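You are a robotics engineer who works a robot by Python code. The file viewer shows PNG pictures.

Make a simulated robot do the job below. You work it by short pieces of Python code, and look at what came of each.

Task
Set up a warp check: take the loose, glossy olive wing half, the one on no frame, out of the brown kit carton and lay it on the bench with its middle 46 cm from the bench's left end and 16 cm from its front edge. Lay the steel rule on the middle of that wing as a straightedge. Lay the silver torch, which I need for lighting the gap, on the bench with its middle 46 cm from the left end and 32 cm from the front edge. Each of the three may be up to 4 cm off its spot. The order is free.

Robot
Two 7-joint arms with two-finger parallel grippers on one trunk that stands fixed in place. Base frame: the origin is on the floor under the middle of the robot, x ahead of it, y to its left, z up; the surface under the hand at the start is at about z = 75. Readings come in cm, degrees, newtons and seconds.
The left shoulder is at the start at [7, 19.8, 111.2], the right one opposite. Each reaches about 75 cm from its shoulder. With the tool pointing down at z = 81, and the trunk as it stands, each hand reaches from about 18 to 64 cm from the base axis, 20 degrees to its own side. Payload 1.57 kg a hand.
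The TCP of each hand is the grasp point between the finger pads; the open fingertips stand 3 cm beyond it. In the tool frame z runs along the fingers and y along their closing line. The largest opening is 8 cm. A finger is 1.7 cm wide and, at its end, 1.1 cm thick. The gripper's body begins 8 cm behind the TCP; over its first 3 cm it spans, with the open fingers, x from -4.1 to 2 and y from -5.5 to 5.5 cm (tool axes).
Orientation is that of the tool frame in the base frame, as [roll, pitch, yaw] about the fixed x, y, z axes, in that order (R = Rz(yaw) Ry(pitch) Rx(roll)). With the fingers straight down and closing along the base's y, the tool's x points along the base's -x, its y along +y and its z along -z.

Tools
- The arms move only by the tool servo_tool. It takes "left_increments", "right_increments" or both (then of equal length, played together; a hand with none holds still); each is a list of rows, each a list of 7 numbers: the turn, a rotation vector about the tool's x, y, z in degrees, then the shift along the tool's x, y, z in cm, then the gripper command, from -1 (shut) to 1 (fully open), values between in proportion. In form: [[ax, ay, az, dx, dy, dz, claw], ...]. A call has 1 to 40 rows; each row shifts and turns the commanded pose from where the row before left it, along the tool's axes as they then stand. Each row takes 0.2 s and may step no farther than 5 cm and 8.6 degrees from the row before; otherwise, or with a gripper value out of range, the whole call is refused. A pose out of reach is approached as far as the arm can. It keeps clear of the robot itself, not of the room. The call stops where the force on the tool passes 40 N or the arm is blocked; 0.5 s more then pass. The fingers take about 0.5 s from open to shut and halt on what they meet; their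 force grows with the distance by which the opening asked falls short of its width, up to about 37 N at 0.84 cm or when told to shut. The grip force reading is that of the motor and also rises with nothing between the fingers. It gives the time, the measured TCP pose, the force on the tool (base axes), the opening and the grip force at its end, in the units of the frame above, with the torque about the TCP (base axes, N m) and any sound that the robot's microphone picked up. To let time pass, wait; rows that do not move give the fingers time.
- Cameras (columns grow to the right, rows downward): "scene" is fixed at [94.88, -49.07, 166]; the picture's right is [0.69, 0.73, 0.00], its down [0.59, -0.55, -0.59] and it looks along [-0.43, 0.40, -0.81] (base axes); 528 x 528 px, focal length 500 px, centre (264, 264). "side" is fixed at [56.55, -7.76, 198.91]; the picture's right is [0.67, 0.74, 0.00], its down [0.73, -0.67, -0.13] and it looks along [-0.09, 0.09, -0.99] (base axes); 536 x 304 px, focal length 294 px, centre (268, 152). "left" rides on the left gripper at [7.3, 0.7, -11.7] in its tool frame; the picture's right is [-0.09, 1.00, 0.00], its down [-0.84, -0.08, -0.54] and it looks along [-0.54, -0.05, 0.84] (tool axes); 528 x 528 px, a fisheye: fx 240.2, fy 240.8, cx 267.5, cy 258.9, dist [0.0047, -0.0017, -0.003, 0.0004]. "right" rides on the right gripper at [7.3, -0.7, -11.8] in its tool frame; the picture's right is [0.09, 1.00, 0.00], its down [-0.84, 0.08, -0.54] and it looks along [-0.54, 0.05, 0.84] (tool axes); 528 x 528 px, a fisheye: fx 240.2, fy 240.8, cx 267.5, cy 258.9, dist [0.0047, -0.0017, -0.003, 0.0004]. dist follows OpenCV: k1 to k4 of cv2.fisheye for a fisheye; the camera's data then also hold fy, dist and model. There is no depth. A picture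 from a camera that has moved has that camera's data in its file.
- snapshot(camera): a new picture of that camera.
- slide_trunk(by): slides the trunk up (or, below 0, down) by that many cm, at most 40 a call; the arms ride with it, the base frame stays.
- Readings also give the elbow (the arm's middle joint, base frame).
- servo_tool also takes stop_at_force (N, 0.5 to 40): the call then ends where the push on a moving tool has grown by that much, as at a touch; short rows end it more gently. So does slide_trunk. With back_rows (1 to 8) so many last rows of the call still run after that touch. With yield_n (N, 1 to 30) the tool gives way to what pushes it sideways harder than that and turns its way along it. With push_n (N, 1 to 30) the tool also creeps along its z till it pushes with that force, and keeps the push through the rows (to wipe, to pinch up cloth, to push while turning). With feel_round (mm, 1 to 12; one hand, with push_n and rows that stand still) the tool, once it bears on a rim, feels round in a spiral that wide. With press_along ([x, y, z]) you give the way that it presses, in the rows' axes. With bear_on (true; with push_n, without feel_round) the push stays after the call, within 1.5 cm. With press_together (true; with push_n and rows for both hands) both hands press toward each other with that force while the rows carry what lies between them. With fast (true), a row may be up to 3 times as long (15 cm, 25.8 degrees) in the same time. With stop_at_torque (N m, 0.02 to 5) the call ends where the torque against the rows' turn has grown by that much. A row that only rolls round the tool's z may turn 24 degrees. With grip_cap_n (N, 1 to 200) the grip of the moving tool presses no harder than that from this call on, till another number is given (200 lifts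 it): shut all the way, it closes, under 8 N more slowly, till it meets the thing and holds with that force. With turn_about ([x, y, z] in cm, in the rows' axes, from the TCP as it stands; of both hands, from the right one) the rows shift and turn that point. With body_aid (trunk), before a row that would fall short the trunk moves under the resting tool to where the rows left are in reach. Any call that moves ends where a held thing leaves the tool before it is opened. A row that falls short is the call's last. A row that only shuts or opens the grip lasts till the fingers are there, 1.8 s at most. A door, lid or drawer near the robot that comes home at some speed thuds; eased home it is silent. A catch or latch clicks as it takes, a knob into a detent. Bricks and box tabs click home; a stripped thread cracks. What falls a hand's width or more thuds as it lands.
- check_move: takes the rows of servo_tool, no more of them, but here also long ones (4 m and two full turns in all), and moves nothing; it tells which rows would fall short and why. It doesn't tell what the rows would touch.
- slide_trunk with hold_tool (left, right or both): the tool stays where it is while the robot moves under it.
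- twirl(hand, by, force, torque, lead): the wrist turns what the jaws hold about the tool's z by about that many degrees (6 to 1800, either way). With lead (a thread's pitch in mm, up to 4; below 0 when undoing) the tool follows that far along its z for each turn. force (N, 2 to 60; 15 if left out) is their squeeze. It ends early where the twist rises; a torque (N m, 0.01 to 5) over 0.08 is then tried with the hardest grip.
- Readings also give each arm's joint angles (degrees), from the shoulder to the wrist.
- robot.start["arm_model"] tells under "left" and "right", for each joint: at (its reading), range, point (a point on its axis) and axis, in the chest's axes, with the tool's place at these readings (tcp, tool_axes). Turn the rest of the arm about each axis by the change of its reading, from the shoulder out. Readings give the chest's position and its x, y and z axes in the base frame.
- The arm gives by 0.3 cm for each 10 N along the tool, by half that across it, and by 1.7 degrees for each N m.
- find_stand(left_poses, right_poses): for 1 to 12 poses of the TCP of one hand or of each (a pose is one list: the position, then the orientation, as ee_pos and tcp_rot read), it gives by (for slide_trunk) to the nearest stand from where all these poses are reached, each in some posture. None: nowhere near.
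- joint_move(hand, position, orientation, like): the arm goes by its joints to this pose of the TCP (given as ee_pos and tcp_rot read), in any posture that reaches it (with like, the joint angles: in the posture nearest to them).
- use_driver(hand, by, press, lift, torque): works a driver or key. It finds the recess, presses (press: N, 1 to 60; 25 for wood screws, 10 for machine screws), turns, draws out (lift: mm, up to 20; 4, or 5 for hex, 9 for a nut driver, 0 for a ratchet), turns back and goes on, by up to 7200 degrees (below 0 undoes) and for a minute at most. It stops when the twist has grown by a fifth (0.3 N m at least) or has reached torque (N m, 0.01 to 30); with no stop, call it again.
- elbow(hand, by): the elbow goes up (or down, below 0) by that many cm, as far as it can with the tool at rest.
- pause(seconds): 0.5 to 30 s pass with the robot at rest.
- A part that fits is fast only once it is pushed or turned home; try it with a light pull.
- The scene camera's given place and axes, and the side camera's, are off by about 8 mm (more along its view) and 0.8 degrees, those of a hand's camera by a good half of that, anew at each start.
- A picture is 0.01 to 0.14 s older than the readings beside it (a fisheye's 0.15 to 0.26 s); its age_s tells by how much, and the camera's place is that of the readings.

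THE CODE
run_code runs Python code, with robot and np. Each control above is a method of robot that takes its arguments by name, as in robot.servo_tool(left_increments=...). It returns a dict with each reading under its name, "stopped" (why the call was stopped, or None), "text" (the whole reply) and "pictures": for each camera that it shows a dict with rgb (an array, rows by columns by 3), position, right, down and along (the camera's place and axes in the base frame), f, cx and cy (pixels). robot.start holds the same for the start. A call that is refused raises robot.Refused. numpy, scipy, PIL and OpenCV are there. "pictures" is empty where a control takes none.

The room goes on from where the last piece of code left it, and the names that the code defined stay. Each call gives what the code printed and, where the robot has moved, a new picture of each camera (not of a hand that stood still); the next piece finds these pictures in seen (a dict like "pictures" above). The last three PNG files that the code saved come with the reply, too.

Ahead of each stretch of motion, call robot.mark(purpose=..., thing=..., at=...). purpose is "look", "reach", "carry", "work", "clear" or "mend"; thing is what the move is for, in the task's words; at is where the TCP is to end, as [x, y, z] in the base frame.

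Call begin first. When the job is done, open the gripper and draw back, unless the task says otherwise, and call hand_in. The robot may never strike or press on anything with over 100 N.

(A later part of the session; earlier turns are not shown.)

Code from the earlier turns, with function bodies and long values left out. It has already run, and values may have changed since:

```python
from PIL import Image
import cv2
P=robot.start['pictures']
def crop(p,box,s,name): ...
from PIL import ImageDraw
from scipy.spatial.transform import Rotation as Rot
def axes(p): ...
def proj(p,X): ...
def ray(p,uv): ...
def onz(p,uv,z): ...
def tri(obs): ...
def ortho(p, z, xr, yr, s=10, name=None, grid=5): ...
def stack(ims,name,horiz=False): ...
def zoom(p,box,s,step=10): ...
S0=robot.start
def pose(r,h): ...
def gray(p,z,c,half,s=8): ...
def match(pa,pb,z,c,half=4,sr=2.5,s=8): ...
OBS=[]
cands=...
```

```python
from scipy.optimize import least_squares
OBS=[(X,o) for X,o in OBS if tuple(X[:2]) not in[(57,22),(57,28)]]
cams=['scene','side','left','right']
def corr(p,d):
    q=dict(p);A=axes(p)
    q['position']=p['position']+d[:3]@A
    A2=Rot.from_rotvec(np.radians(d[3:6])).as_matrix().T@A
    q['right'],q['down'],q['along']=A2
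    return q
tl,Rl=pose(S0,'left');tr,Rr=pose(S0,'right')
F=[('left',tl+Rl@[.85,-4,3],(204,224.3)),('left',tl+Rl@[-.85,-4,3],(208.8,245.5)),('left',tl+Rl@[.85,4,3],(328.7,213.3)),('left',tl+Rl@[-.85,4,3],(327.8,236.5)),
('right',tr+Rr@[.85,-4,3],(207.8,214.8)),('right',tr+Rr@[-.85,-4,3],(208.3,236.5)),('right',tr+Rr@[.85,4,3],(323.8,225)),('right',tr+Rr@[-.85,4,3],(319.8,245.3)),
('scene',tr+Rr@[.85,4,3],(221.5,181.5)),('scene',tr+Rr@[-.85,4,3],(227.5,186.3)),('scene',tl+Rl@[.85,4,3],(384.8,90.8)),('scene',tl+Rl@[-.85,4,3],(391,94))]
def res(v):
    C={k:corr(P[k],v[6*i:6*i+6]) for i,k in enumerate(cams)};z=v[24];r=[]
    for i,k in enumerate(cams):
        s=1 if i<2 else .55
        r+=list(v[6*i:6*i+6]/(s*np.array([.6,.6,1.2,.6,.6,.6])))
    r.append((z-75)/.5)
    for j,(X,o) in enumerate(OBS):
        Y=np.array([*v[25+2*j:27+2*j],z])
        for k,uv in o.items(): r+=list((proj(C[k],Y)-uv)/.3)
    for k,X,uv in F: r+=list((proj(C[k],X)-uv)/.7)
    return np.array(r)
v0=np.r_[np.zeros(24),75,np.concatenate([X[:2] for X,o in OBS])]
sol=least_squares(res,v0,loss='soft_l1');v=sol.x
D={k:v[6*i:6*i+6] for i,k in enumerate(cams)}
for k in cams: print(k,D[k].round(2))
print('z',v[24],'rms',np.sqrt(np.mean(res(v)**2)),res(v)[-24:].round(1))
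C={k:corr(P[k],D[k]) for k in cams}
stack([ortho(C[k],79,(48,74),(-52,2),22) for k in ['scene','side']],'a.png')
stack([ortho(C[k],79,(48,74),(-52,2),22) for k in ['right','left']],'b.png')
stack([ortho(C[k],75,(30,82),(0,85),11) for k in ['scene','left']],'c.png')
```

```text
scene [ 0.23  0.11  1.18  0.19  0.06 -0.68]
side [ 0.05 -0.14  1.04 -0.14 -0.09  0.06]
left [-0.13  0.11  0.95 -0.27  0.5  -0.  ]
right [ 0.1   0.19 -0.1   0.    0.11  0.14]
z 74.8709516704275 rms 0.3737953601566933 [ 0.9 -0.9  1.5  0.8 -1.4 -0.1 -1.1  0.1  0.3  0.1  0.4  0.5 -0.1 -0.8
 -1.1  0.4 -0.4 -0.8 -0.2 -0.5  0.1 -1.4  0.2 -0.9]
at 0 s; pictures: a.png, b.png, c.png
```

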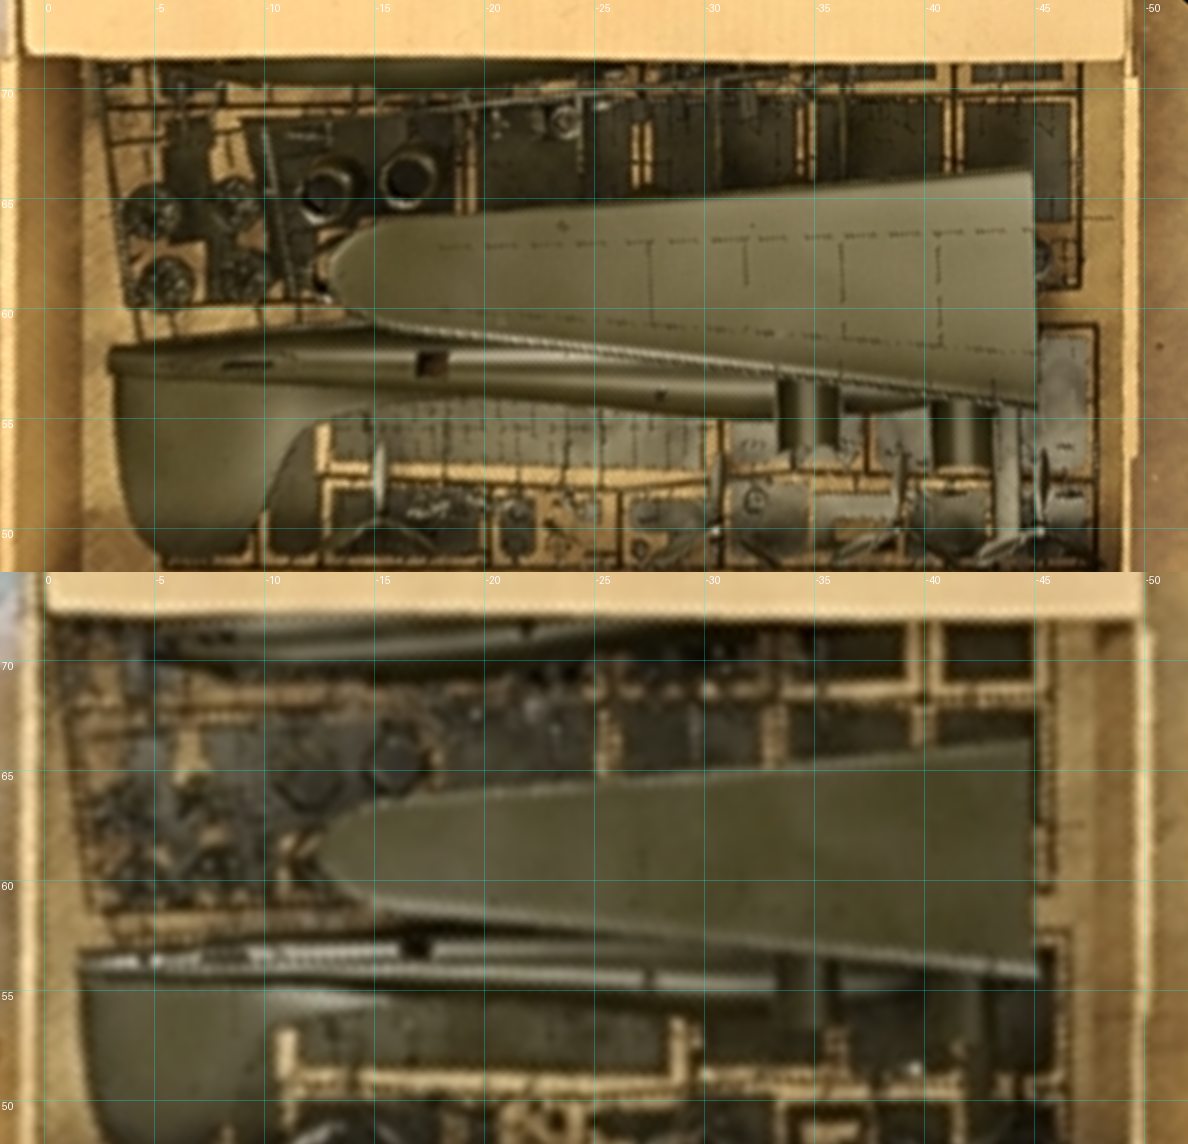

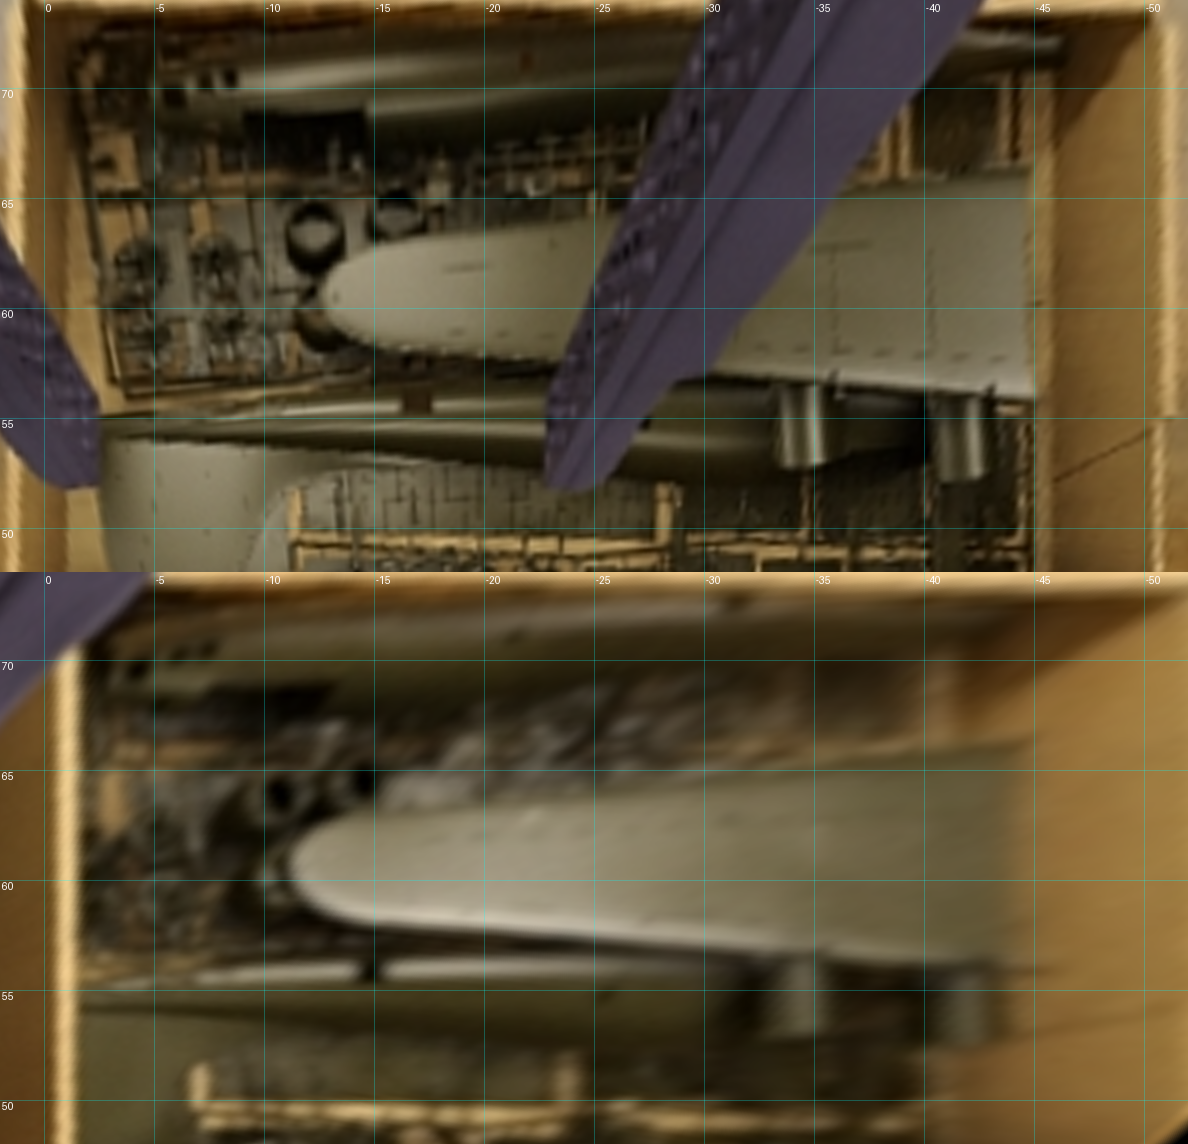

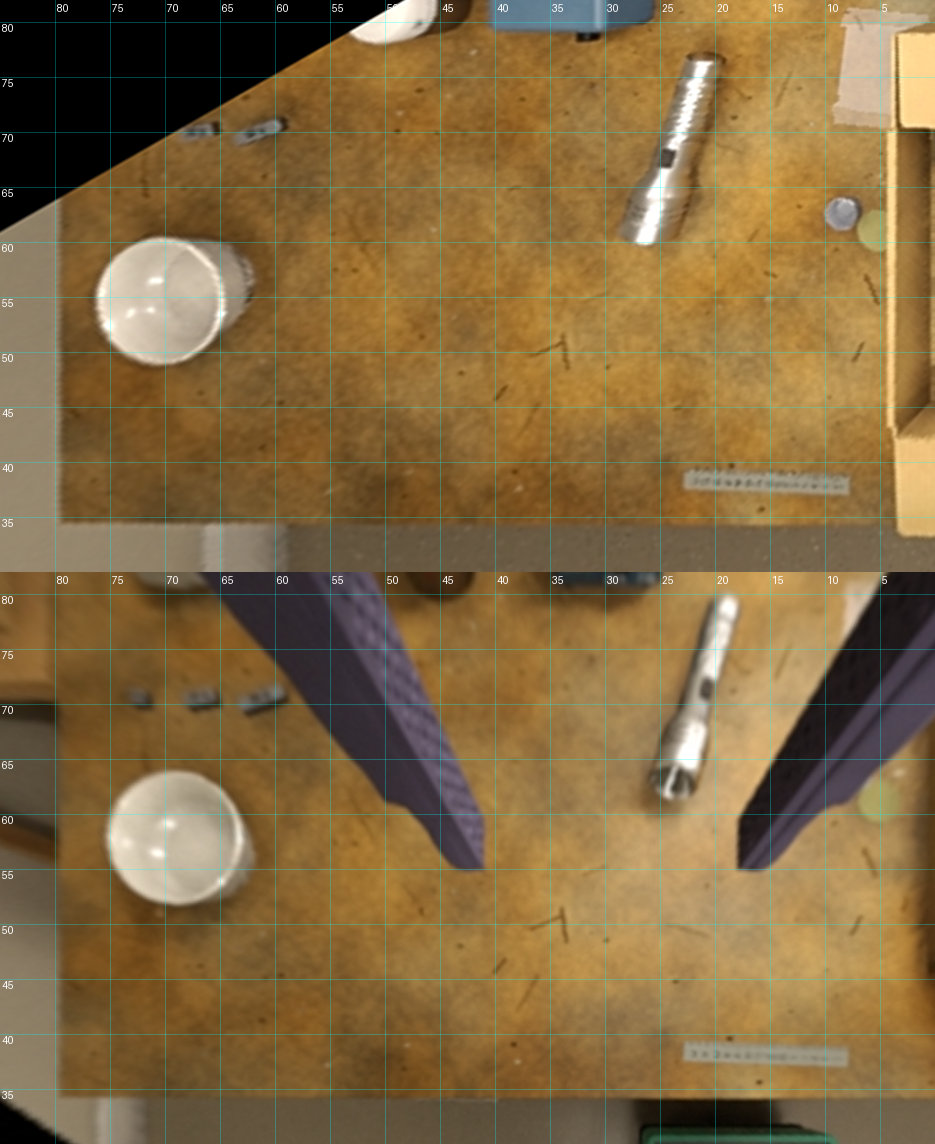

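```python
def o2uv(k,col,row): return (C[k],proj(C[k],np.array([74-row/22,2-col/22,79.])))
def T(**kw): return tri([o2uv(k,*v) for k,v in kw.items()])
print('tip',T(scene=(329,273),side=(316,852-572),right=(322,296),left=(291,868-572)))
print('root far',T(scene=(1031,170),side=(1032,737-572),right=(1028,171)))
print('root near',T(scene=(1037,407),side=(1040,978-572),right=(1034,399)))
print('window fus',T(scene=(432,365),side=(416,947-572),right=(417,404),left=(370,970-572)))
print('dot fus',T(scene=(660,397),side=(651,978-572),right=(645,423),left=(607,995-572)))
print('wing dot',T(scene=(563,227),right=(553,243)))
print('panel line',T(scene=(939,347),right=(932,353)), T(scene=(842,238),right=(833,247)))
print('ring',T(scene=(327,189),side=(310,783-572),right=(315,228),left=(280,793-572)))
print('ring2',T(scene=(408,177),side=(398,760-572),right=(396,214)))
print('sprue',T(scene=(322,428),side=(286,1016-572),right=(294,486),left=(198,1065-572)))
print('turret',T(scene=(808,450),right=(806,466),left=(803,1035-572)))
# carton corners
print('carton rim near-left',tri([(C['scene'],(273.5,237.5)),(C['right'],(351,197)),(C['side'],(266,156.5))]))
print('flap near-left',tri([(C['scene'],(247,217)),(C['right'],(359.5,147)),(C['side'],(251,141.5)),(C['left'],(82,160))]))
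print('carton rim far-left',tri([(C['scene'],(365,316)),(C['right'],(315,316)),(C['side'],(309,206))]))
print('flap far-left',tri([(C['scene'],(397,342)),(C['right'],(311,338)),(C['side'],(323,220))]))
print('switch',tri([(C['scene'],(415.5,253)),(C['left'],(233,291)),(C['side'],(342,163))]))
print('torch head',tri([(C['scene'],(396.5,232)),(C['left'],(240.5,257)),(C['side'],(334.5,147))]))
print('torch tail',tri([(C['scene'],(439.5,287.3)),(C['left'],(232.5,314.5)),(C['side'],(352,182))]))
stack([ortho(C[k],76.4,(56,82),(14,32),22) for k in ['scene','side','left']],'a.png',True)
stack([ortho(C[k],74.95,(33,43),(4,28),30,grid=2) for k in ['scene','right','left']],'b.png')
AM=robot.start['arm_model']
def fk(h,q,trunk=0,full=False):
    m=AM[h];R=np.eye(3);t=np.zeros(3);pts=[]
    for i in range(7):
        a=np.array(m['axis'][i]);p=np.array(m['point'][i]);pts.append(R@p+t)
        Ri=Rot.from_rotvec(a/np.linalg.norm(a)*np.radians(q[i]-m['at'][i])).as_matrix()
        t=R@(p-Ri@p)+t;R=R@Ri
    o=np.array([.41,.09,111.18+trunk])
    tc=R@np.array(m['tcp'])+t+o;Rt=R@np.array(m['tool_axes']).T
    return (tc,Rt,np.array(pts)+o) if full else (tc,Rt)
for h in AM:
    q=np.array(AM[h]['at']);print(fk(h,q))
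    for e in (2,10,20,30,40,50):
        q[3]=e;t,R,pts=fk(h,q,0,True);print(e,np.linalg.norm(pts[5]-pts[1]).round(2),end='; ')
    print()
```

```text
tip (array([ 61.24, -12.5 ,  77.94]), [0.07, 0.12, 0.09, 0.02])
root far (array([ 66.36, -44.87,  78.94]), [0.11, 0.15, 0.08])
root near (array([ 55.64, -45.08,  79.18]), [0.09, 0.16, 0.24])
window fus (array([ 56.76, -17.05,  77.24]), [0.12, 0.21, 0.17, 0.04])
dot fus (array([ 55.44, -27.75,  77.7 ]), [0.09, 0.11, 0.02, 0.06])
wing dot (array([ 63.44, -23.34,  78.3 ]), [0.05, 0.05])
panel line (array([ 58.12, -40.62,  78.69]), [0.04, 0.04]) (array([ 63.05, -36.16,  78.57]), [0.06, 0.06])
ring (array([ 64.75, -12.22,  77.59]), [0.17, 0.26, 0.06, 0.19])
ring2 (array([ 65.49, -16.09,  77.53]), [0.09, 0.13, 0.08])
sprue (array([ 53.29, -11.1 ,  75.41]), [0.39, 0.45, 0.16, 0.31])
turret (array([ 53.12, -34.79,  78.67]), [0.27, 0.15, 0.17])
carton rim near-left (array([45.82,  0.45, 80.62]), [0.14, 0.16, 0.27])
flap near-left (array([3.742e+01, 4.000e-02, 8.085e+01]), [0.05, 0.05, 0.11, 0.12])
carton rim far-left (array([72.06, -0.28, 81.04]), [0.15, 0.15, 0.14])
flap far-left (array([79.7 ,  0.19, 80.89]), [0.18, 0.21, 0.19])
switch (array([68.62, 21.68, 78.44]), [0.07, 0.11, 0.15])
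torch head (array([61.67, 24.28, 77.24]), [0.15, 0.29, 0.35])
torch tail (array([77.21, 19.7 , 76.52]), [0.17, 0.02, 0.16])
(array([ 44.4 ,  30.62, 104.14]), array([[-1.    ,  0.    ,  0.0056],
       [ 0.    ,  1.    , -0.0012],
       [-0.0056, -0.0012, -1.    ]]))
2 53.97; 10 54.48; 20 54.75; 30 54.6; 40 54.04; 50 53.08; 
(array([ 42.78, -13.58, 104.84]), array([[-1.0e+00,  9.0e-04,  4.5e-03],
       [ 9.0e-04,  1.0e+00,  7.0e-04],
       [-4.5e-03,  7.0e-04, -1.0e+00]]))
2 53.8; 10 53.62; 20 53.03; 30 52.03; 40 50.65; 50 48.87;
at 0 s; pictures: a.png, b.png
```

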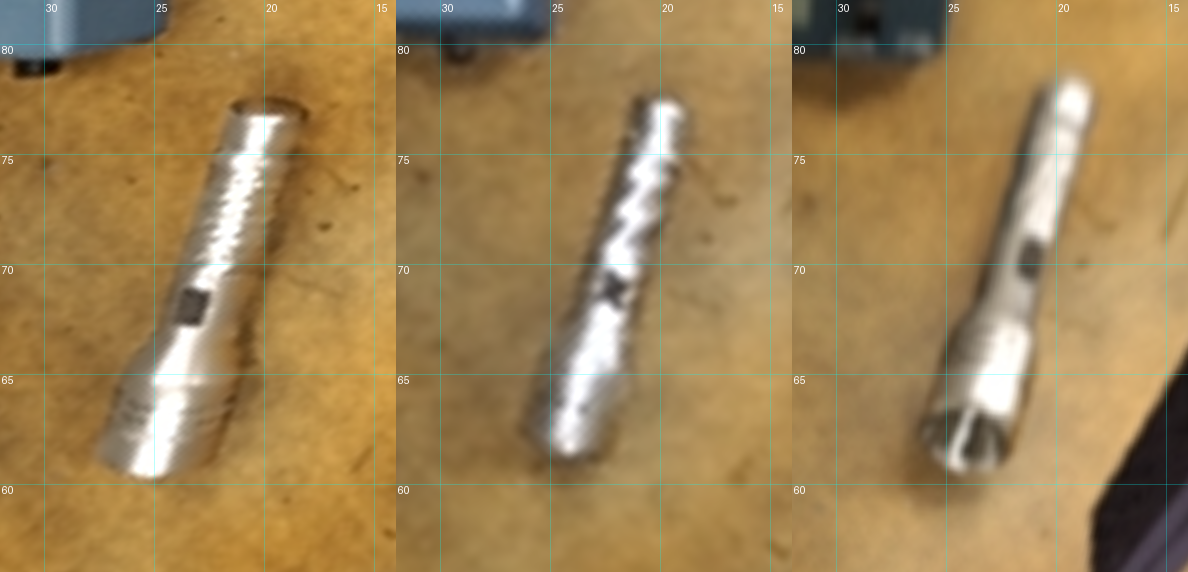

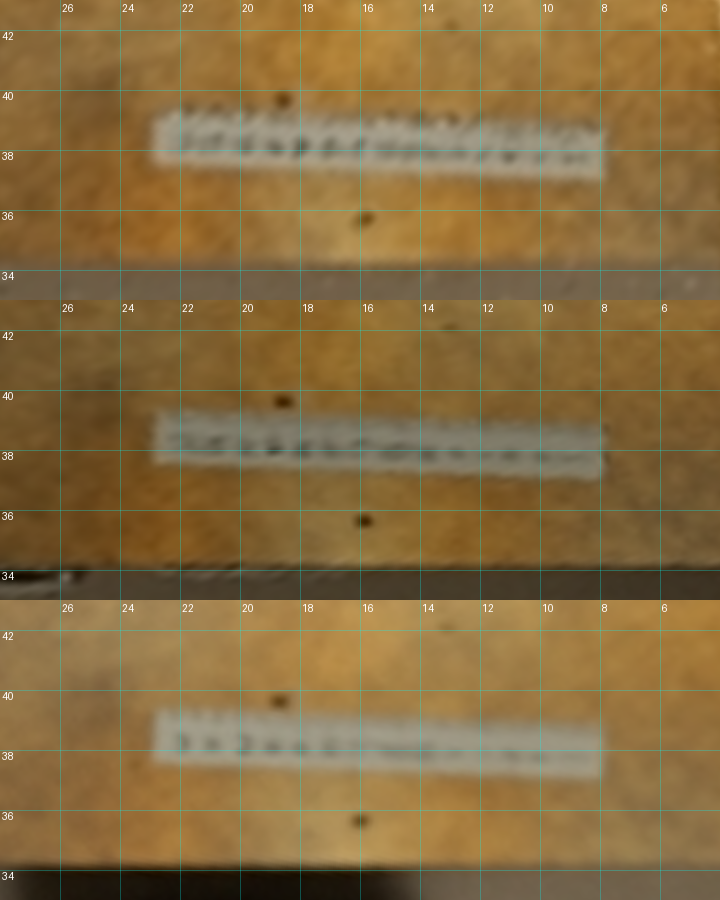

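```python
from scipy.spatial.transform import Slerp
R0=np.diag([-1.,1,-1])
def Rz(a):return Rot.from_euler('z',a,degrees=True).as_matrix()
def Ry(a):return Rot.from_euler('y',a,degrees=True).as_matrix()
def Rx(a):return Rot.from_euler('x',a,degrees=True).as_matrix()
def ori(head,lean=0,flip=False,roll=0):
    return Rz(head)@Rx(roll)@Ry(-lean)@(Rz(180) if flip else np.eye(3))@R0
def rows_from(p,R,seq):
    rows=[]
    for q,Q,g in seq:
        rows.append([*Rot.from_matrix(R.T@Q).as_rotvec(degrees=True),*(R.T@(np.asarray(q)-p)),g]);p,R=np.asarray(q),Q
    return [[float(x) for x in r] for r in rows]
def chk(h,seq,r=S0,dz=0):
    p,R=pose(r,h)
    o=robot.check_move(**{h+'_increments':rows_from(p,R,[(np.array(a)+[0,0,dz],b,c) for a,b,c in seq])})
    return o['text']
for lean in (0,30,38):
  for head in (-90,-84):
    Rg=ori(head,lean);tip=np.array([61.1,-22,77.6]);g=tip-3*Rg[:,2]
    print(lean,head,chk('right',[(g+[0,0,6],Rg,1),(g,Rg,1)],dz=12))
for lean in (30,38):
  for al in (65,75,85):
    u=np.array([np.cos(np.radians(al)),np.sin(np.radians(al)),0])
    Rg=ori(-84,lean);tip=np.array([61.1,-22,77.6]);g=tip-3*Rg[:,2]
    Rp=ori(al+6,lean);tp=np.array([50.3,33.5,75.2])-6.7*u-3*Rp[:,2]
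    print(lean,al,chk('right',[(g,Rg,1),(g+[-2,0,9],Rg,1),([57,2,89],ori(0,lean),1),(tp+[0,0,6],Rp,1),(tp,Rp,1)],dz=13))
```

```text
0 -90 right hand would fall short: row 1, 2 (row 1: joint 4 at its end (1 is at the shoulder); short by 0.8 cm and 3.0 degrees; another posture of the arm reaches the last pose; with body_aid the robot looks for a place from which the rows are in reach)
0 -84 right hand would fall short: row 1, 2 (row 1: joint 4 at its end (1 is at the shoulder); short by 0.9 cm and 3.0 degrees; another posture of the arm reaches the last pose; with body_aid the robot looks for a place from which the rows are in reach)
30 -90 right hand would fall short: row 1, 2 (row 1: joint 4 at its end (1 is at the shoulder); short by 1.0 cm and 5.0 degrees; another posture of the arm reaches the last pose; with body_aid the robot looks for a place from which the rows are in reach)
30 -84 every row is in reach
38 -90 right hand would fall short: row 1, 2 (row 1: joint 4 at its end (1 is at the shoulder); short by 1.3 cm and 6.0 degrees; no clear posture reaches the last pose from here; it does with the tool turned by [11.0, -8.0, 7.0] degrees about the base axes; with body_aid the robot looks for a place from which the rows are in reach)
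38 -84 every row is in reach
30 65 right hand would fall short: row 4, 5 (row 4: joint 7 at its end (1 is at the shoulder); short by 6.6 cm and 18.0 degrees; another posture of the arm reaches the last pose; with body_aid the robot looks for a place from which the rows are in reach)
30 75 right hand would fall short: row 4, 5 (row 4: joint 7 at its end (1 is at the shoulder); short by 9.8 cm and 31.0 degrees; another posture of the arm reaches the last pose; with body_aid the robot looks for a place from which the rows are in reach)
30 85 right hand would fall short: row 4, 5 (row 4: joint 7 at its end (1 is at the shoulder); short by 11.9 cm and 43.0 degrees; no clear posture reaches the last pose from here; it does with the tool turned by [11.0, -9.0, -5.0] degrees about the base axes; with body_aid the robot looks for a place from which the rows are in reach)
38 65 right hand would fall short: row 4, 5 (row 4: joint 7 at its end (1 is at the shoulder); short by 4.9 cm and 13.0 degrees; another posture of the arm reaches the last pose; with body_aid the robot looks for a place from which the rows are in reach)
38 75 right hand would fall short: row 4, 5 (row 4: joint 7 at its end (1 is at the shoulder); short by 8.4 cm and 26.0 degrees; another posture of the arm reaches the last pose; with body_aid the robot looks for a place from which the rows are in reach)
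38 85 right hand would fall short: row 4, 5 (row 4: joint 7 at its end (1 is at the shoulder); short by 10.7 cm and 40.0 degrees; another posture of the arm reaches the last pose; with body_aid the robot looks for a place from which the rows are in reach)
at 0 s; pictures: scene, side
```

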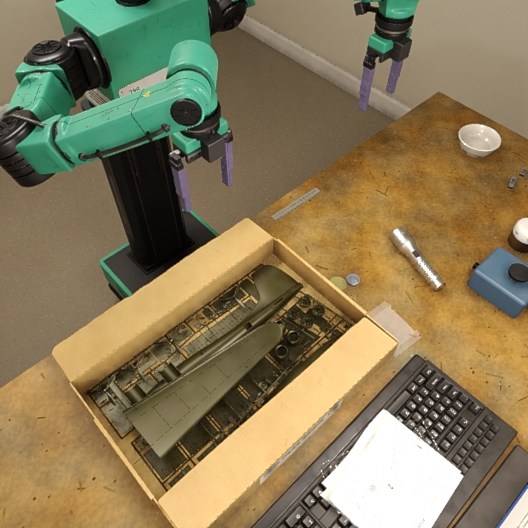

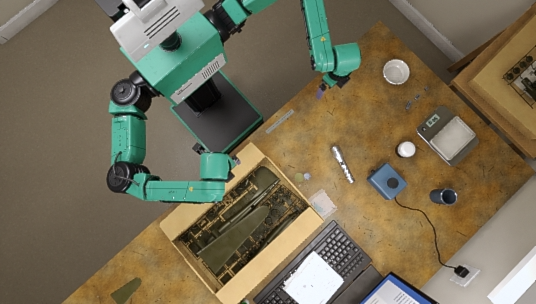

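```python
def U(a): return np.array([np.cos(np.radians(a)),np.sin(np.radians(a)),0])
for lean in (25,30,35):
  for al in (75,80,85):
    Rg=ori(-84,lean,True);tip=np.array([61.1,-22,77.9]);g=tip-3*Rg[:,2]
    Rp=ori(al+6,lean,True);tp=np.array([50.3,33.5,75.4])-6.7*U(al)-3*Rp[:,2]
    pre=[([48,-15,90],ori(-90),1),([54,-17,89],ori(-180),1),(g+[0,0,5],Rg,1)]
    print(lean,al,chk('right',pre+[(g,Rg,1),(g+[-1,0,8],Rg,1),([57,2,89],ori(0,lean,True),1),(tp+[0,0,6],Rp,1),(tp,Rp,1)],dz=13))
Rt=ori(-16.5,33);g=np.array([71.3,21.45,76.7])-2.2*Rt[:,2]
d=np.array([66.3-69.4,33.5-22,0])
for s in (88,-92):
  print(chk('left',[(g+[-2,0,6],Rt,1),(g,Rt,1),(g+d/2+[0,0,3],Rt,1),(g+d,Rt,1),([38,48,90],ori(s/2),1),([38.2,15.4,83],ori(s),1),([38.2,15.4,78],ori(s),1),([50.3,33.5,79],ori(s-8),1)],dz=13))
```

```text
25 75 right hand would fall short: row 7, 8 (row 7: joint 2 at its end (1 is at the shoulder); short by 2.8 cm and 9.0 degrees; no clear posture reaches the last pose from here; it does with the tool turned by [15.0, -2.0, 0.0] degrees about the base axes; with body_aid the robot looks for a place from which the rows are in reach)
25 80 right hand would fall short: row 7, 8 (row 7: the arm would meet the robot's body; short by 3.6 cm and 13.0 degrees; no clear posture reaches the last pose from here; it does with the tool turned by [10.0, -10.0, -4.0] degrees about the base axes; with body_aid the robot looks for a place from which the rows are in reach)
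25 85 right hand would fall short: row 7, 8 (row 7: joint 2 at its end (1 is at the shoulder); short by 4.5 cm and 16.0 degrees; no clear posture reaches the last pose from here; it does with the tool turned by [22.0, -19.0, -9.0] degrees about the base axes; with body_aid the robot looks for a place from which the rows are in reach)
30 75 right hand would fall short: row 7 (row 7: joint 2 at its end (1 is at the shoulder); short by 0.3 cm and 1.0 degrees; another posture of the arm reaches the last pose; with body_aid the robot looks for a place from which the rows are in reach)
30 80 right hand would fall short: row 7, 8 (row 7: the arm would meet the robot's body; short by 1.3 cm and 4.0 degrees; the last pose is in reach with the trunk moved by -5.0 cm; with body_aid the robot looks for a place from which the rows are in reach)
30 85 right hand would fall short: row 7, 8 (row 7: joint 2 at its end (1 is at the shoulder); short by 2.2 cm and 8.0 degrees; no clear posture reaches the last pose from here; it does with the tool turned by [11.0, -9.0, -5.0] degrees about the base axes; with body_aid the robot looks for a place from which the rows are in reach)
35 75 every row is in reach
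35 80 every row is in reach
35 85 right hand would fall short: row 7, 8 (row 7: joint 2 at its end (1 is at the shoulder); short by 0.8 cm and 3.0 degrees; another posture of the arm reaches the last pose; with body_aid the robot looks for a place from which the rows are in reach)
left hand would fall short: row 2, 3 (row 2: joint 1, 2 at its end (1 is at the shoulder); short by 6.4 cm and 0.0 degrees; another posture of the arm reaches the last pose; with body_aid the robot looks for a place from which the rows are in reach)
left hand would fall short: row 2, 3 (row 2: joint 1, 2 at its end (1 is at the shoulder); short by 6.4 cm and 0.0 degrees; another posture of the arm reaches the last pose; with body_aid the robot looks for a place from which the rows are in reach)
at 0 s; pictures: scene, side
```

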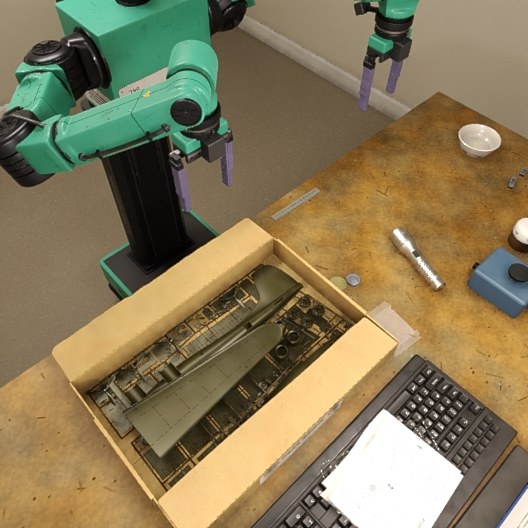

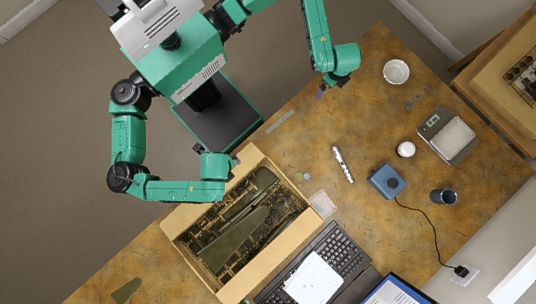

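```python
def ik(h,p,R,q0,trunk=0,w=.003):
    lo,hi=np.array(AM[h]['range']).T
    def f(q):
        t,Q=fk(h,q,trunk);return np.r_[t-p,Rot.from_matrix(R.T@Q).as_rotvec(degrees=True)*.4,w*(q-q0)]
    s=least_squares(f,np.clip(q0,lo+1.1,hi-1.1),bounds=(lo+1,hi-1));return s.x,np.linalg.norm(f(s.x)[:6])
qL=np.array(AM['left']['at'])
Rt=ori(-16.5,33);gT=np.array([71.3,21.45,76.7])-2.2*Rt[:,2];pre=gT-7*Rt[:,2]
print(gT,pre)
for j3 in (-120,-90,-60,-30,0,30):
    q,e=ik('left',pre,Rt,np.array([70,30,j3,60,120,-60,30.]),-13)
    path=np.array([fk('left',qL+(q-qL)*s)[0] for s in np.linspace(0,1,7)])
    print(j3,q.round(0),round(e,2),'elbow',fk('left',q,-13,True)[2][3].round(0));print(path.round(0).tolist())
```

```text
[70.15113656 21.79030886 78.54507525] [66.49566197 22.87310976 84.41576923]
-120 [ 107.   41. -112.   77.   94.  -52.   20.] 0.0 elbow [ 27.  34. 103.]
[[44.0, 31.0, 104.0], [44.0, 41.0, 103.0], [45.0, 45.0, 97.0], [49.0, 41.0, 91.0], [55.0, 33.0, 89.0], [61.0, 26.0, 91.0], [66.0, 23.0, 97.0]]
-90 [ 96.  43. -94.  77.  84. -60.  20.] 0.0 elbow [ 27.  35. 100.]
[[44.0, 31.0, 104.0], [44.0, 41.0, 104.0], [44.0, 46.0, 99.0], [48.0, 44.0, 93.0], [54.0, 37.0, 90.0], [61.0, 29.0, 91.0], [66.0, 23.0, 97.0]]
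-60 [ 85.  42. -78.  76.  75. -67.  18.] 0.0 elbow [27. 35. 97.]
[[44.0, 31.0, 104.0], [44.0, 42.0, 104.0], [44.0, 47.0, 100.0], [48.0, 46.0, 94.0], [54.0, 40.0, 90.0], [61.0, 31.0, 92.0], [66.0, 23.0, 97.0]]
-30 [ 77.  39. -64.  76.  66. -73.  16.] 0.0 elbow [28. 34. 95.]
[[44.0, 31.0, 104.0], [45.0, 42.0, 104.0], [45.0, 48.0, 100.0], [47.0, 48.0, 94.0], [53.0, 42.0, 91.0], [60.0, 33.0, 92.0], [66.0, 23.0, 97.0]]
0 [ 70.  35. -52.  75.  59. -78.  13.] 0.0 elbow [28. 32. 93.]
[[44.0, 31.0, 104.0], [45.0, 42.0, 105.0], [45.0, 48.0, 101.0], [47.0, 49.0, 95.0], [53.0, 43.0, 91.0], [60.0, 34.0, 92.0], [66.0, 23.0, 97.0]]
30 [ 66.  30. -42.  74.  51. -82.  10.] 0.0 elbow [28. 31. 91.]
[[44.0, 31.0, 104.0], [45.0, 42.0, 105.0], [45.0, 49.0, 101.0], [47.0, 50.0, 95.0], [53.0, 44.0, 91.0], [60.0, 35.0, 91.0], [66.0, 23.0, 97.0]]
at 0 s; pictures: none, as the robot has not moved
```

```python
robot.mark(purpose='reach',thing='silver torch',at=[float(x) for x in gT])
eul=lambda R:[float(x) for x in Rot.from_matrix(R).as_euler('xyz',degrees=True)]
r=robot.joint_move(hand='left',position=[float(x) for x in pre+[0,0,13]],orientation=eul(Rt),like=[107,41,-112,77,94,-52,20])
print(r['text'])
if r['stopped'] is None and np.linalg.norm(pose(r,'left')[0]-pre-[0,0,13])<1.5:
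    r=robot.slide_trunk(by=-13);print(r['text'])
```

```text
t: 4.3
left_ee_pos: [66.57, 22.97, 97.43]
left_tcp_rot: [-179.9, 33.0, 163.6]
left_contact_force: [0.2, -0.4, -0.3]
left_torque: [0.01, 0.0, -0.03]
left_gripper_width: 8.0
left_finger_force: 0.1
left_joint angles: [103.8, 42.7, -105.3, 77.6, 90.0, -54.9, 20.6]
left_elbow: [26.68, 34.69, 115.14]
right_ee_pos: [42.89, -13.62, 104.63]
right_tcp_rot: [179.9, -0.2, 180.0]
right_contact_force: [0.1, -0.1, 0.2]
right_torque: [-0.05, 0.0, 0.01]
right_gripper_width: 8.0
right_finger_force: 0.0
right_joint angles: [96.6, 42.6, -71.5, 88.0, -85.6, 113.0, -132.8]
right_elbow: [26.93, -34.98, 114.35]
trunk travel left (down, up): [-68.5, 25.5]
chest position: [0.4, -0.09, 111.09]
chest axes: [[1.0, 0.0, -0.0032], [0.0, 1.0, -0.0003], [0.0032, 0.0003, 1.0]]
t: 6.3
left_ee_pos: [66.63, 22.87, 84.19]
left_tcp_rot: [-179.9, 33.0, 163.6]
left_contact_force: [-0.1, -1.0, 0.7]
left_torque: [0.04, 0.0, 0.0]
left_gripper_width: 8.0
left_finger_force: 0.1
left_joint angles: [105.0, 42.2, -107.1, 77.2, 91.4, -54.2, 20.3]
left_elbow: [27.17, 34.67, 102.65]
right_ee_pos: [42.93, -13.56, 91.65]
right_tcp_rot: [179.9, -0.2, -179.9]
right_contact_force: [-0.1, 0.4, 0.7]
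right_torque: [0.04, -0.02, -0.02]
right_gripper_width: 8.0
right_finger_force: 0.2
right_joint angles: [97.0, 42.6, -71.9, 87.9, -85.3, 112.9, -132.8]
right_elbow: [27.11, -34.84, 101.6]
trunk travel left (down, up): [-55.5, 38.5]
chest position: [0.25, 0.04, 98.15]
chest axes: [[1.0, 0.0, -0.0029], [0.0, 1.0, -0.0002], [0.0029, 0.0002, 1.0]]
at 6 s; pictures: scene, right, left, side
```

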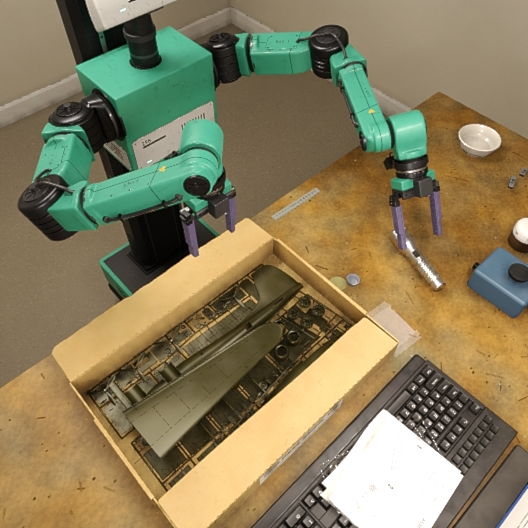

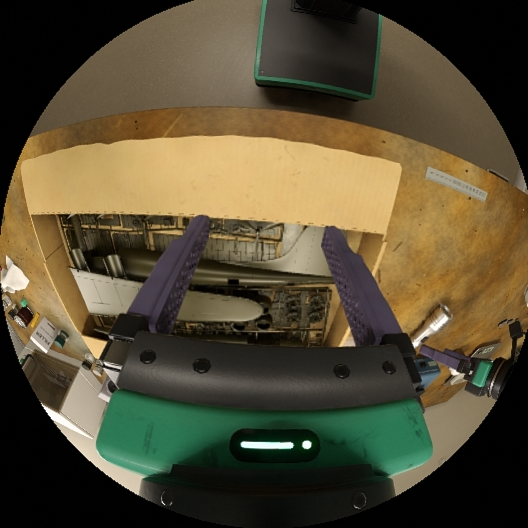

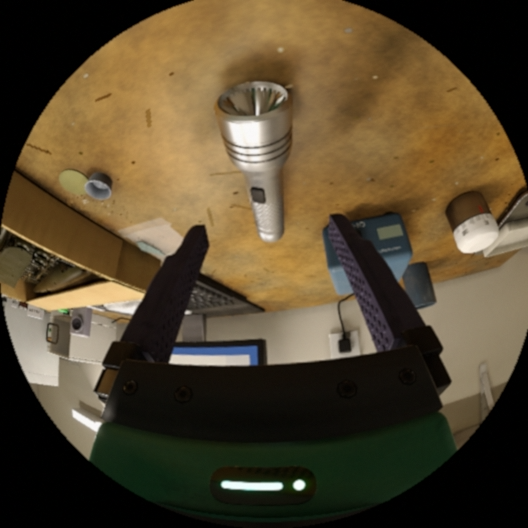

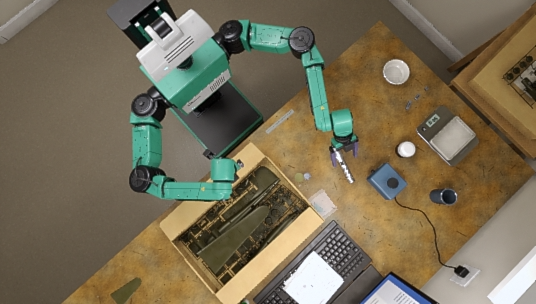

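```python
def cc(k,src=None): return corr((src or seen)[k],D[k])
L1=cc('left');R1=cc('right')
print('switch',tri([(C['scene'],(415.5,253)),(C['left'],(233,291)),(C['side'],(342,163)),(L1,(258,194.5))]))
print('head',tri([(C['left'],(240.5,257)),(C['side'],(334.5,147)),(L1,(252.5,99)),(C['scene'],(396.5,232))]))
def over(p,box,s,polys,step=20):
    im=zoom(p,box,s,step);d=ImageDraw.Draw(im)
    for pts,col in polys:
        uv=(proj(p,np.array(pts))-box[:2]+.5)*s
        if len(uv)==1: d.ellipse([*(uv[0]-2),*(uv[0]+2)],fill=col)
        else: d.line([tuple(a) for a in uv],fill=col)
    return im
def fingers(t,R,w,col='red'):
    o=[]
    for s in(-1,1):
        y=s*w/2;y2=s*(w/2+1.1)
        o.append((np.array([[.85,y,-2],[.85,y,3],[-.85,y,3],[-.85,y,-2]])@R.T+t,col))
        o.append((np.array([[.85,y,3],[.85,y2,3],[-.85,y2,3],[-.85,y,3]])@R.T+t,col))
    return o
stack([over(L1,(190,60,330,260),5,fingers(gT,Rt,2.6)+[([[61.67,24.28,77],[77.2,19.7,76.3]],'blue')]),ortho(L1,76.6,(56,82),(14,32),30)],'a.png',True)
```

```text
switch (array([68.64, 21.72, 78.46]), [0.09, 0.16, 0.12, 0.14])
head (array([61.71, 24.27, 77.31]), [0.35, 0.3, 0.15, 0.15])
at 6 s; pictures: a.png
```

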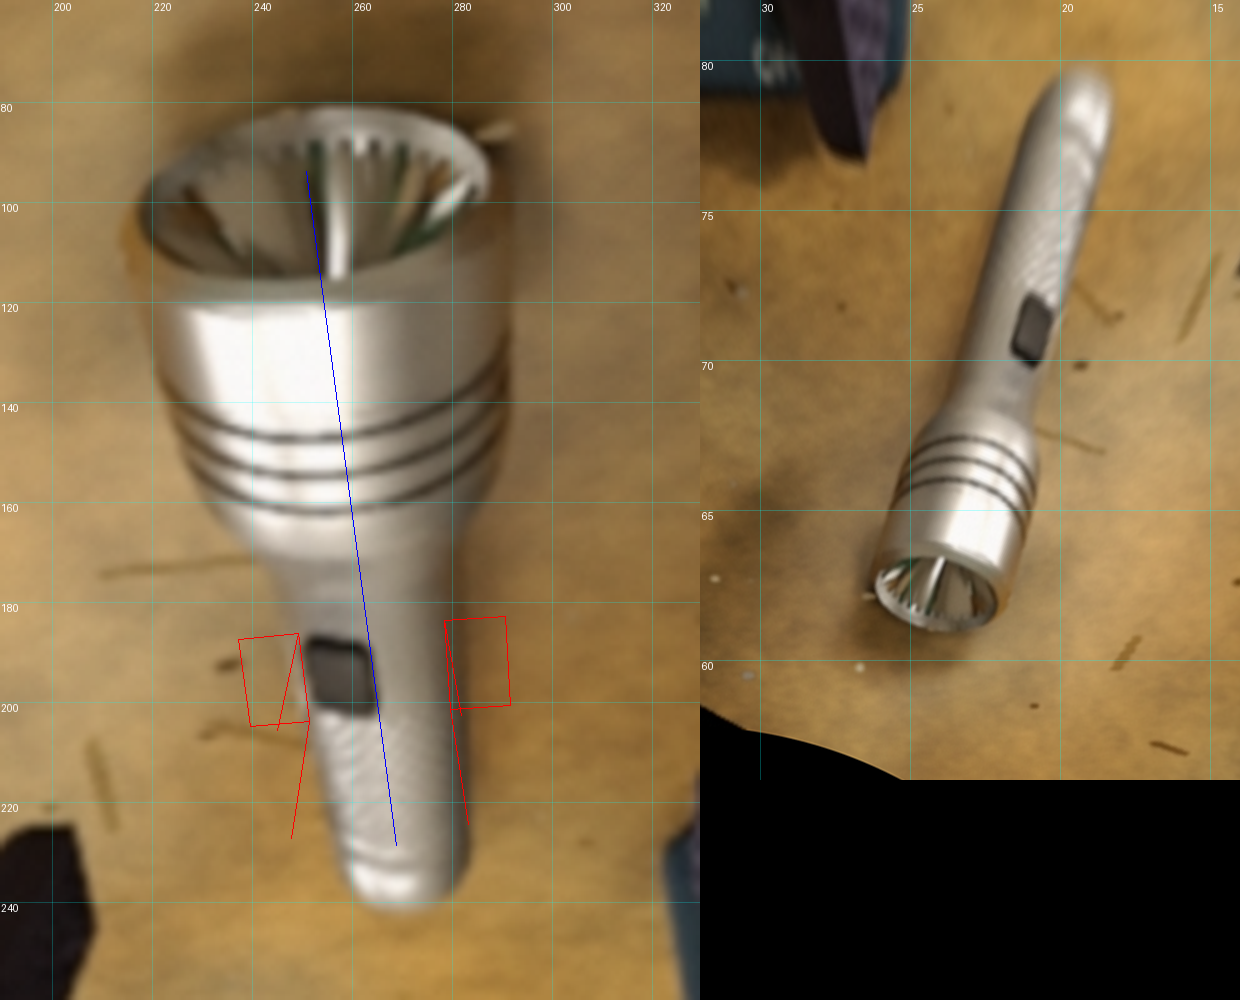

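```python
from scipy.ndimage import gaussian_filter1d
def G(w): return float(np.clip(w/4-1,-1,1))
def plan(p,R,g,wps,v=3.,w=7.5,blend=.5,nmin=3):
    """flowing path through waypoints (pos,R,grip); v cm and w degrees per row at most"""
    K=[(np.array(p,float),R,g)]+[(np.array(a,float),b,c) for a,b,c in wps]
    dur=[max(np.linalg.norm(b[0]-a[0])/v,np.degrees(Rot.from_matrix(a[1].T@b[1]).magnitude())/w,1e-3) for a,b in zip(K,K[1:])]
    ts=np.r_[0,np.cumsum(dur)];dt=.02;pad=2.5*blend
    t=np.arange(-pad,ts[-1]+pad+dt,dt);tc=np.clip(t,0,ts[-1])
    Pp=np.stack([np.interp(tc,ts,[k[0][i] for k in K]) for i in range(3)],1)
    Q=Slerp(ts,Rot.from_matrix([k[1] for k in K]))(tc).as_quat()
    for i in range(1,len(Q)):
        if Q[i]@Q[i-1]<0:Q[i]*=-1
    gg=np.interp(tc,ts,[k[2] for k in K])
    Pp=gaussian_filter1d(Pp,blend/dt,axis=0,mode='nearest',truncate=2.5);Q=gaussian_filter1d(Q,blend/dt,axis=0,mode='nearest',truncate=2.5)
    n=max(nmin,int(np.ceil(t[-1]-t[0])));idx=np.linspace(0,len(t)-1,n+1).round().astype(int)[1:]
    return [(Pp[i],Rot.from_quat(Q[i]).as_matrix(),gg[i]) for i in idx]
GR={'left':1.,'right':1.}
def brief(r,h):
    print('t',r['t'],'stopped',r['stopped'],{k[len(h)+1:]:np.round(r[k],2).tolist() for k in r if k.startswith(h+'_')})
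    for l in r['text'].split('\n'):
        if not l.startswith(('left_','right_','t:','chest axes','trunk travel')): print('  ',l)
def go(h,wps,v=3.,w=7.5,blend=.5,extra=[],dry=False,**kw):
    global r
    p,R=pose(r,h);seq=plan(p,R,GR[h],wps,v,w,blend)
    rows=rows_from(p,R,seq)+extra
    c=robot.check_move(**{h+'_increments':rows})['text'];print(len(rows),'rows:',c)
    if dry or 'every row is in reach' not in c: return False
    r=robot.servo_tool(**{h+'_increments':rows},**kw);GR[h]=rows[-1][6];brief(r,h);return r['stopped'] is None
def grip(h,g,n=1,**kw):
    global r
    r=robot.servo_tool(**{h+'_increments':[[0,0,0,0,0,0,g]]*n},**kw);GR[h]=g;brief(r,h)
robot.mark(purpose='reach',thing='silver torch',at=[float(x) for x in gT])
if go('left',[(gT+[-.2,.06,0],Rt,G(5))],v=2.):
    grip('left',-1,grip_cap_n=22)
```

```text
6 rows: every row is in reach
t 8.4 stopped None {'ee_pos': [69.81, 21.91, 78.82], 'tcp_rot': [-180.0, 33.0, 163.5], 'contact_force': [0.5, -0.2, 0.1], 'torque': [0.04, 0.03, -0.03], 'gripper_width': 4.97, 'finger_force': 0.1, 'joint angles': [95.6, 32.4, -105.5, 61.5, 92.1, -49.2, 14.7], 'elbow': [29.66, 31.0, 99.67]}
   left joints allow a turn about the tool's z of: [180.0, -160.0]
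   chest position: [0.28, 0.03, 98.15]
t 9.8 stopped None {'ee_pos': [69.73, 22.03, 78.77], 'tcp_rot': [179.8, 32.8, 163.4], 'contact_force': [0.7, 0.1, -0.3], 'mean force': [0.12, -0.36, 0.25], 'torque': [-0.03, 0.05, 0.02], 'gripper_width': 2.93, 'finger_force': 22.0, 'joint angles': [95.8, 32.4, -105.6, 61.8, 91.8, -49.3, 15.1], 'elbow': [29.66, 31.0, 99.67]}
   left joints allow a turn about the tool's z of: [180.0, -160.0]
   chest position: [0.29, 0.01, 98.15]
at 10 s; pictures: scene, left, side
```

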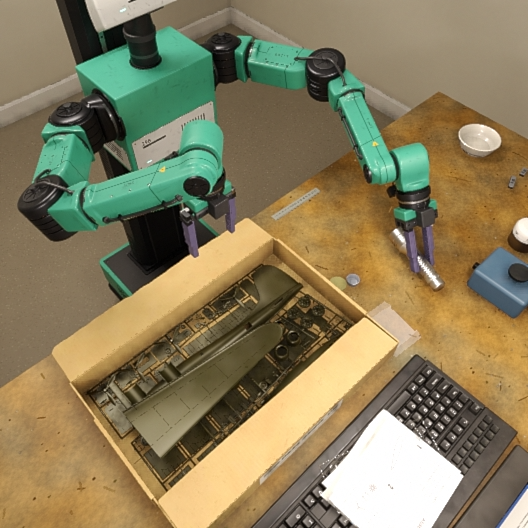

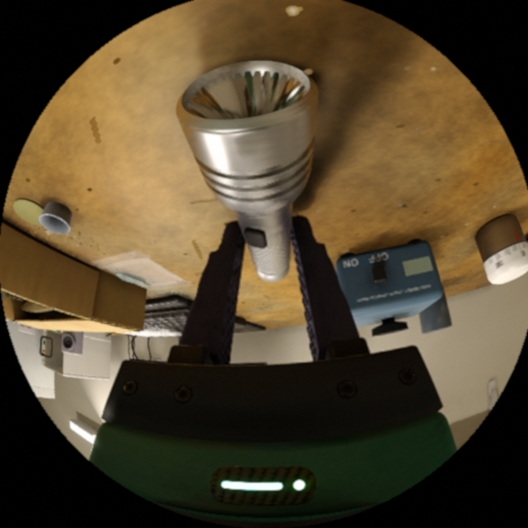

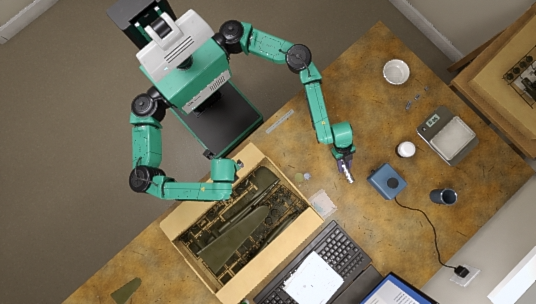

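```python
p,R=pose(r,'left');pT=np.array([66.75,33.55,p[2]]);RT=Rz(4.5)@R
robot.mark(purpose='carry',thing='silver torch',at=[float(x) for x in pT])
if go('left',[(p+[-.7,.3,3.5],R,-1),(pT+[0,-.3,3.5],RT,-1),(pT+[0,0,.7],RT,-1)],v=2.2,blend=.7):
    go('left',[(pT+[0,0,-.2],RT,-1)],v=.3,blend=.2,stop_at_force=2.5)
```

```text
12 rows: every row is in reach
t 12.1 stopped stopped in row 9 (left hand): the held thing left the tool; the commanded pose is now the measured one {'ee_pos': [67.2, 31.39, 81.95], 'tcp_rot': [-180.0, 33.0, 167.2], 'contact_force': [-0.2, -0.3, 0.1], 'torque': [0.01, 0.0, -0.02], 'gripper_width': 0.55, 'finger_force': 0.1, 'joint angles': [100.2, 46.3, -104.6, 68.1, 94.0, -53.1, 9.6], 'elbow': [25.91, 36.15, 100.89]}
   left joints allow a turn about the tool's z of: [180.0, -160.0]
   chest position: [0.28, 0.04, 98.17]
   stopped in row 9 (left hand): the held thing left the tool; the commanded pose is now the measured one
at 12 s; pictures: scene, left, side
```

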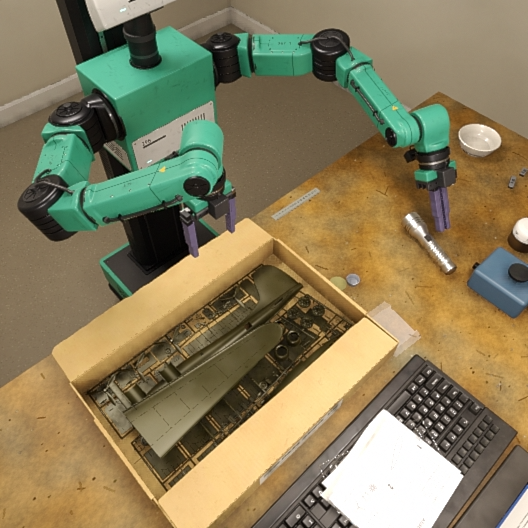

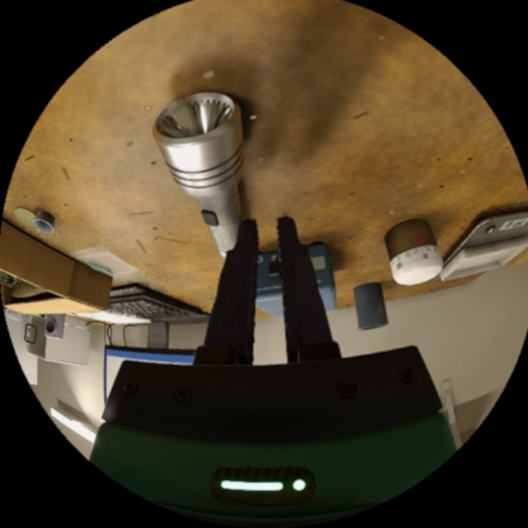

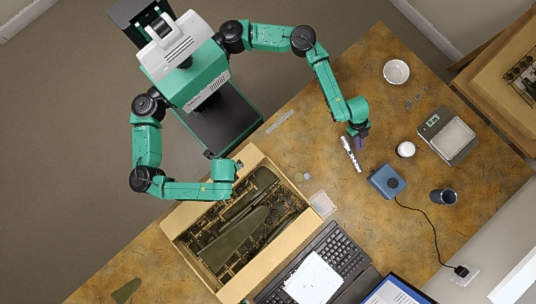

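```python
def snap(k):
    return corr(robot.snapshot(camera=k)['pictures'][k],D[k])
L2=snap('left');Sc=snap('scene');Sd=snap('side');R2=snap('right')
stack([ortho(c,76.7,(56,80),(19,36),24) for c in [Sc,Sd,L2]],'a.png',True)
p,R=pose(r,'left')
stack([over(L2,(140,70,340,290),4,fingers(p,R,.5)),over(Sc,(395,170,470,280),8,fingers(p,R,.5),10)],'b.png',True)
over(R2,(380,290,480,380),8,fingers(p,R,.5),10).save('c.png')
```

```text
at 12 s; pictures: a.png, b.png, c.png
```

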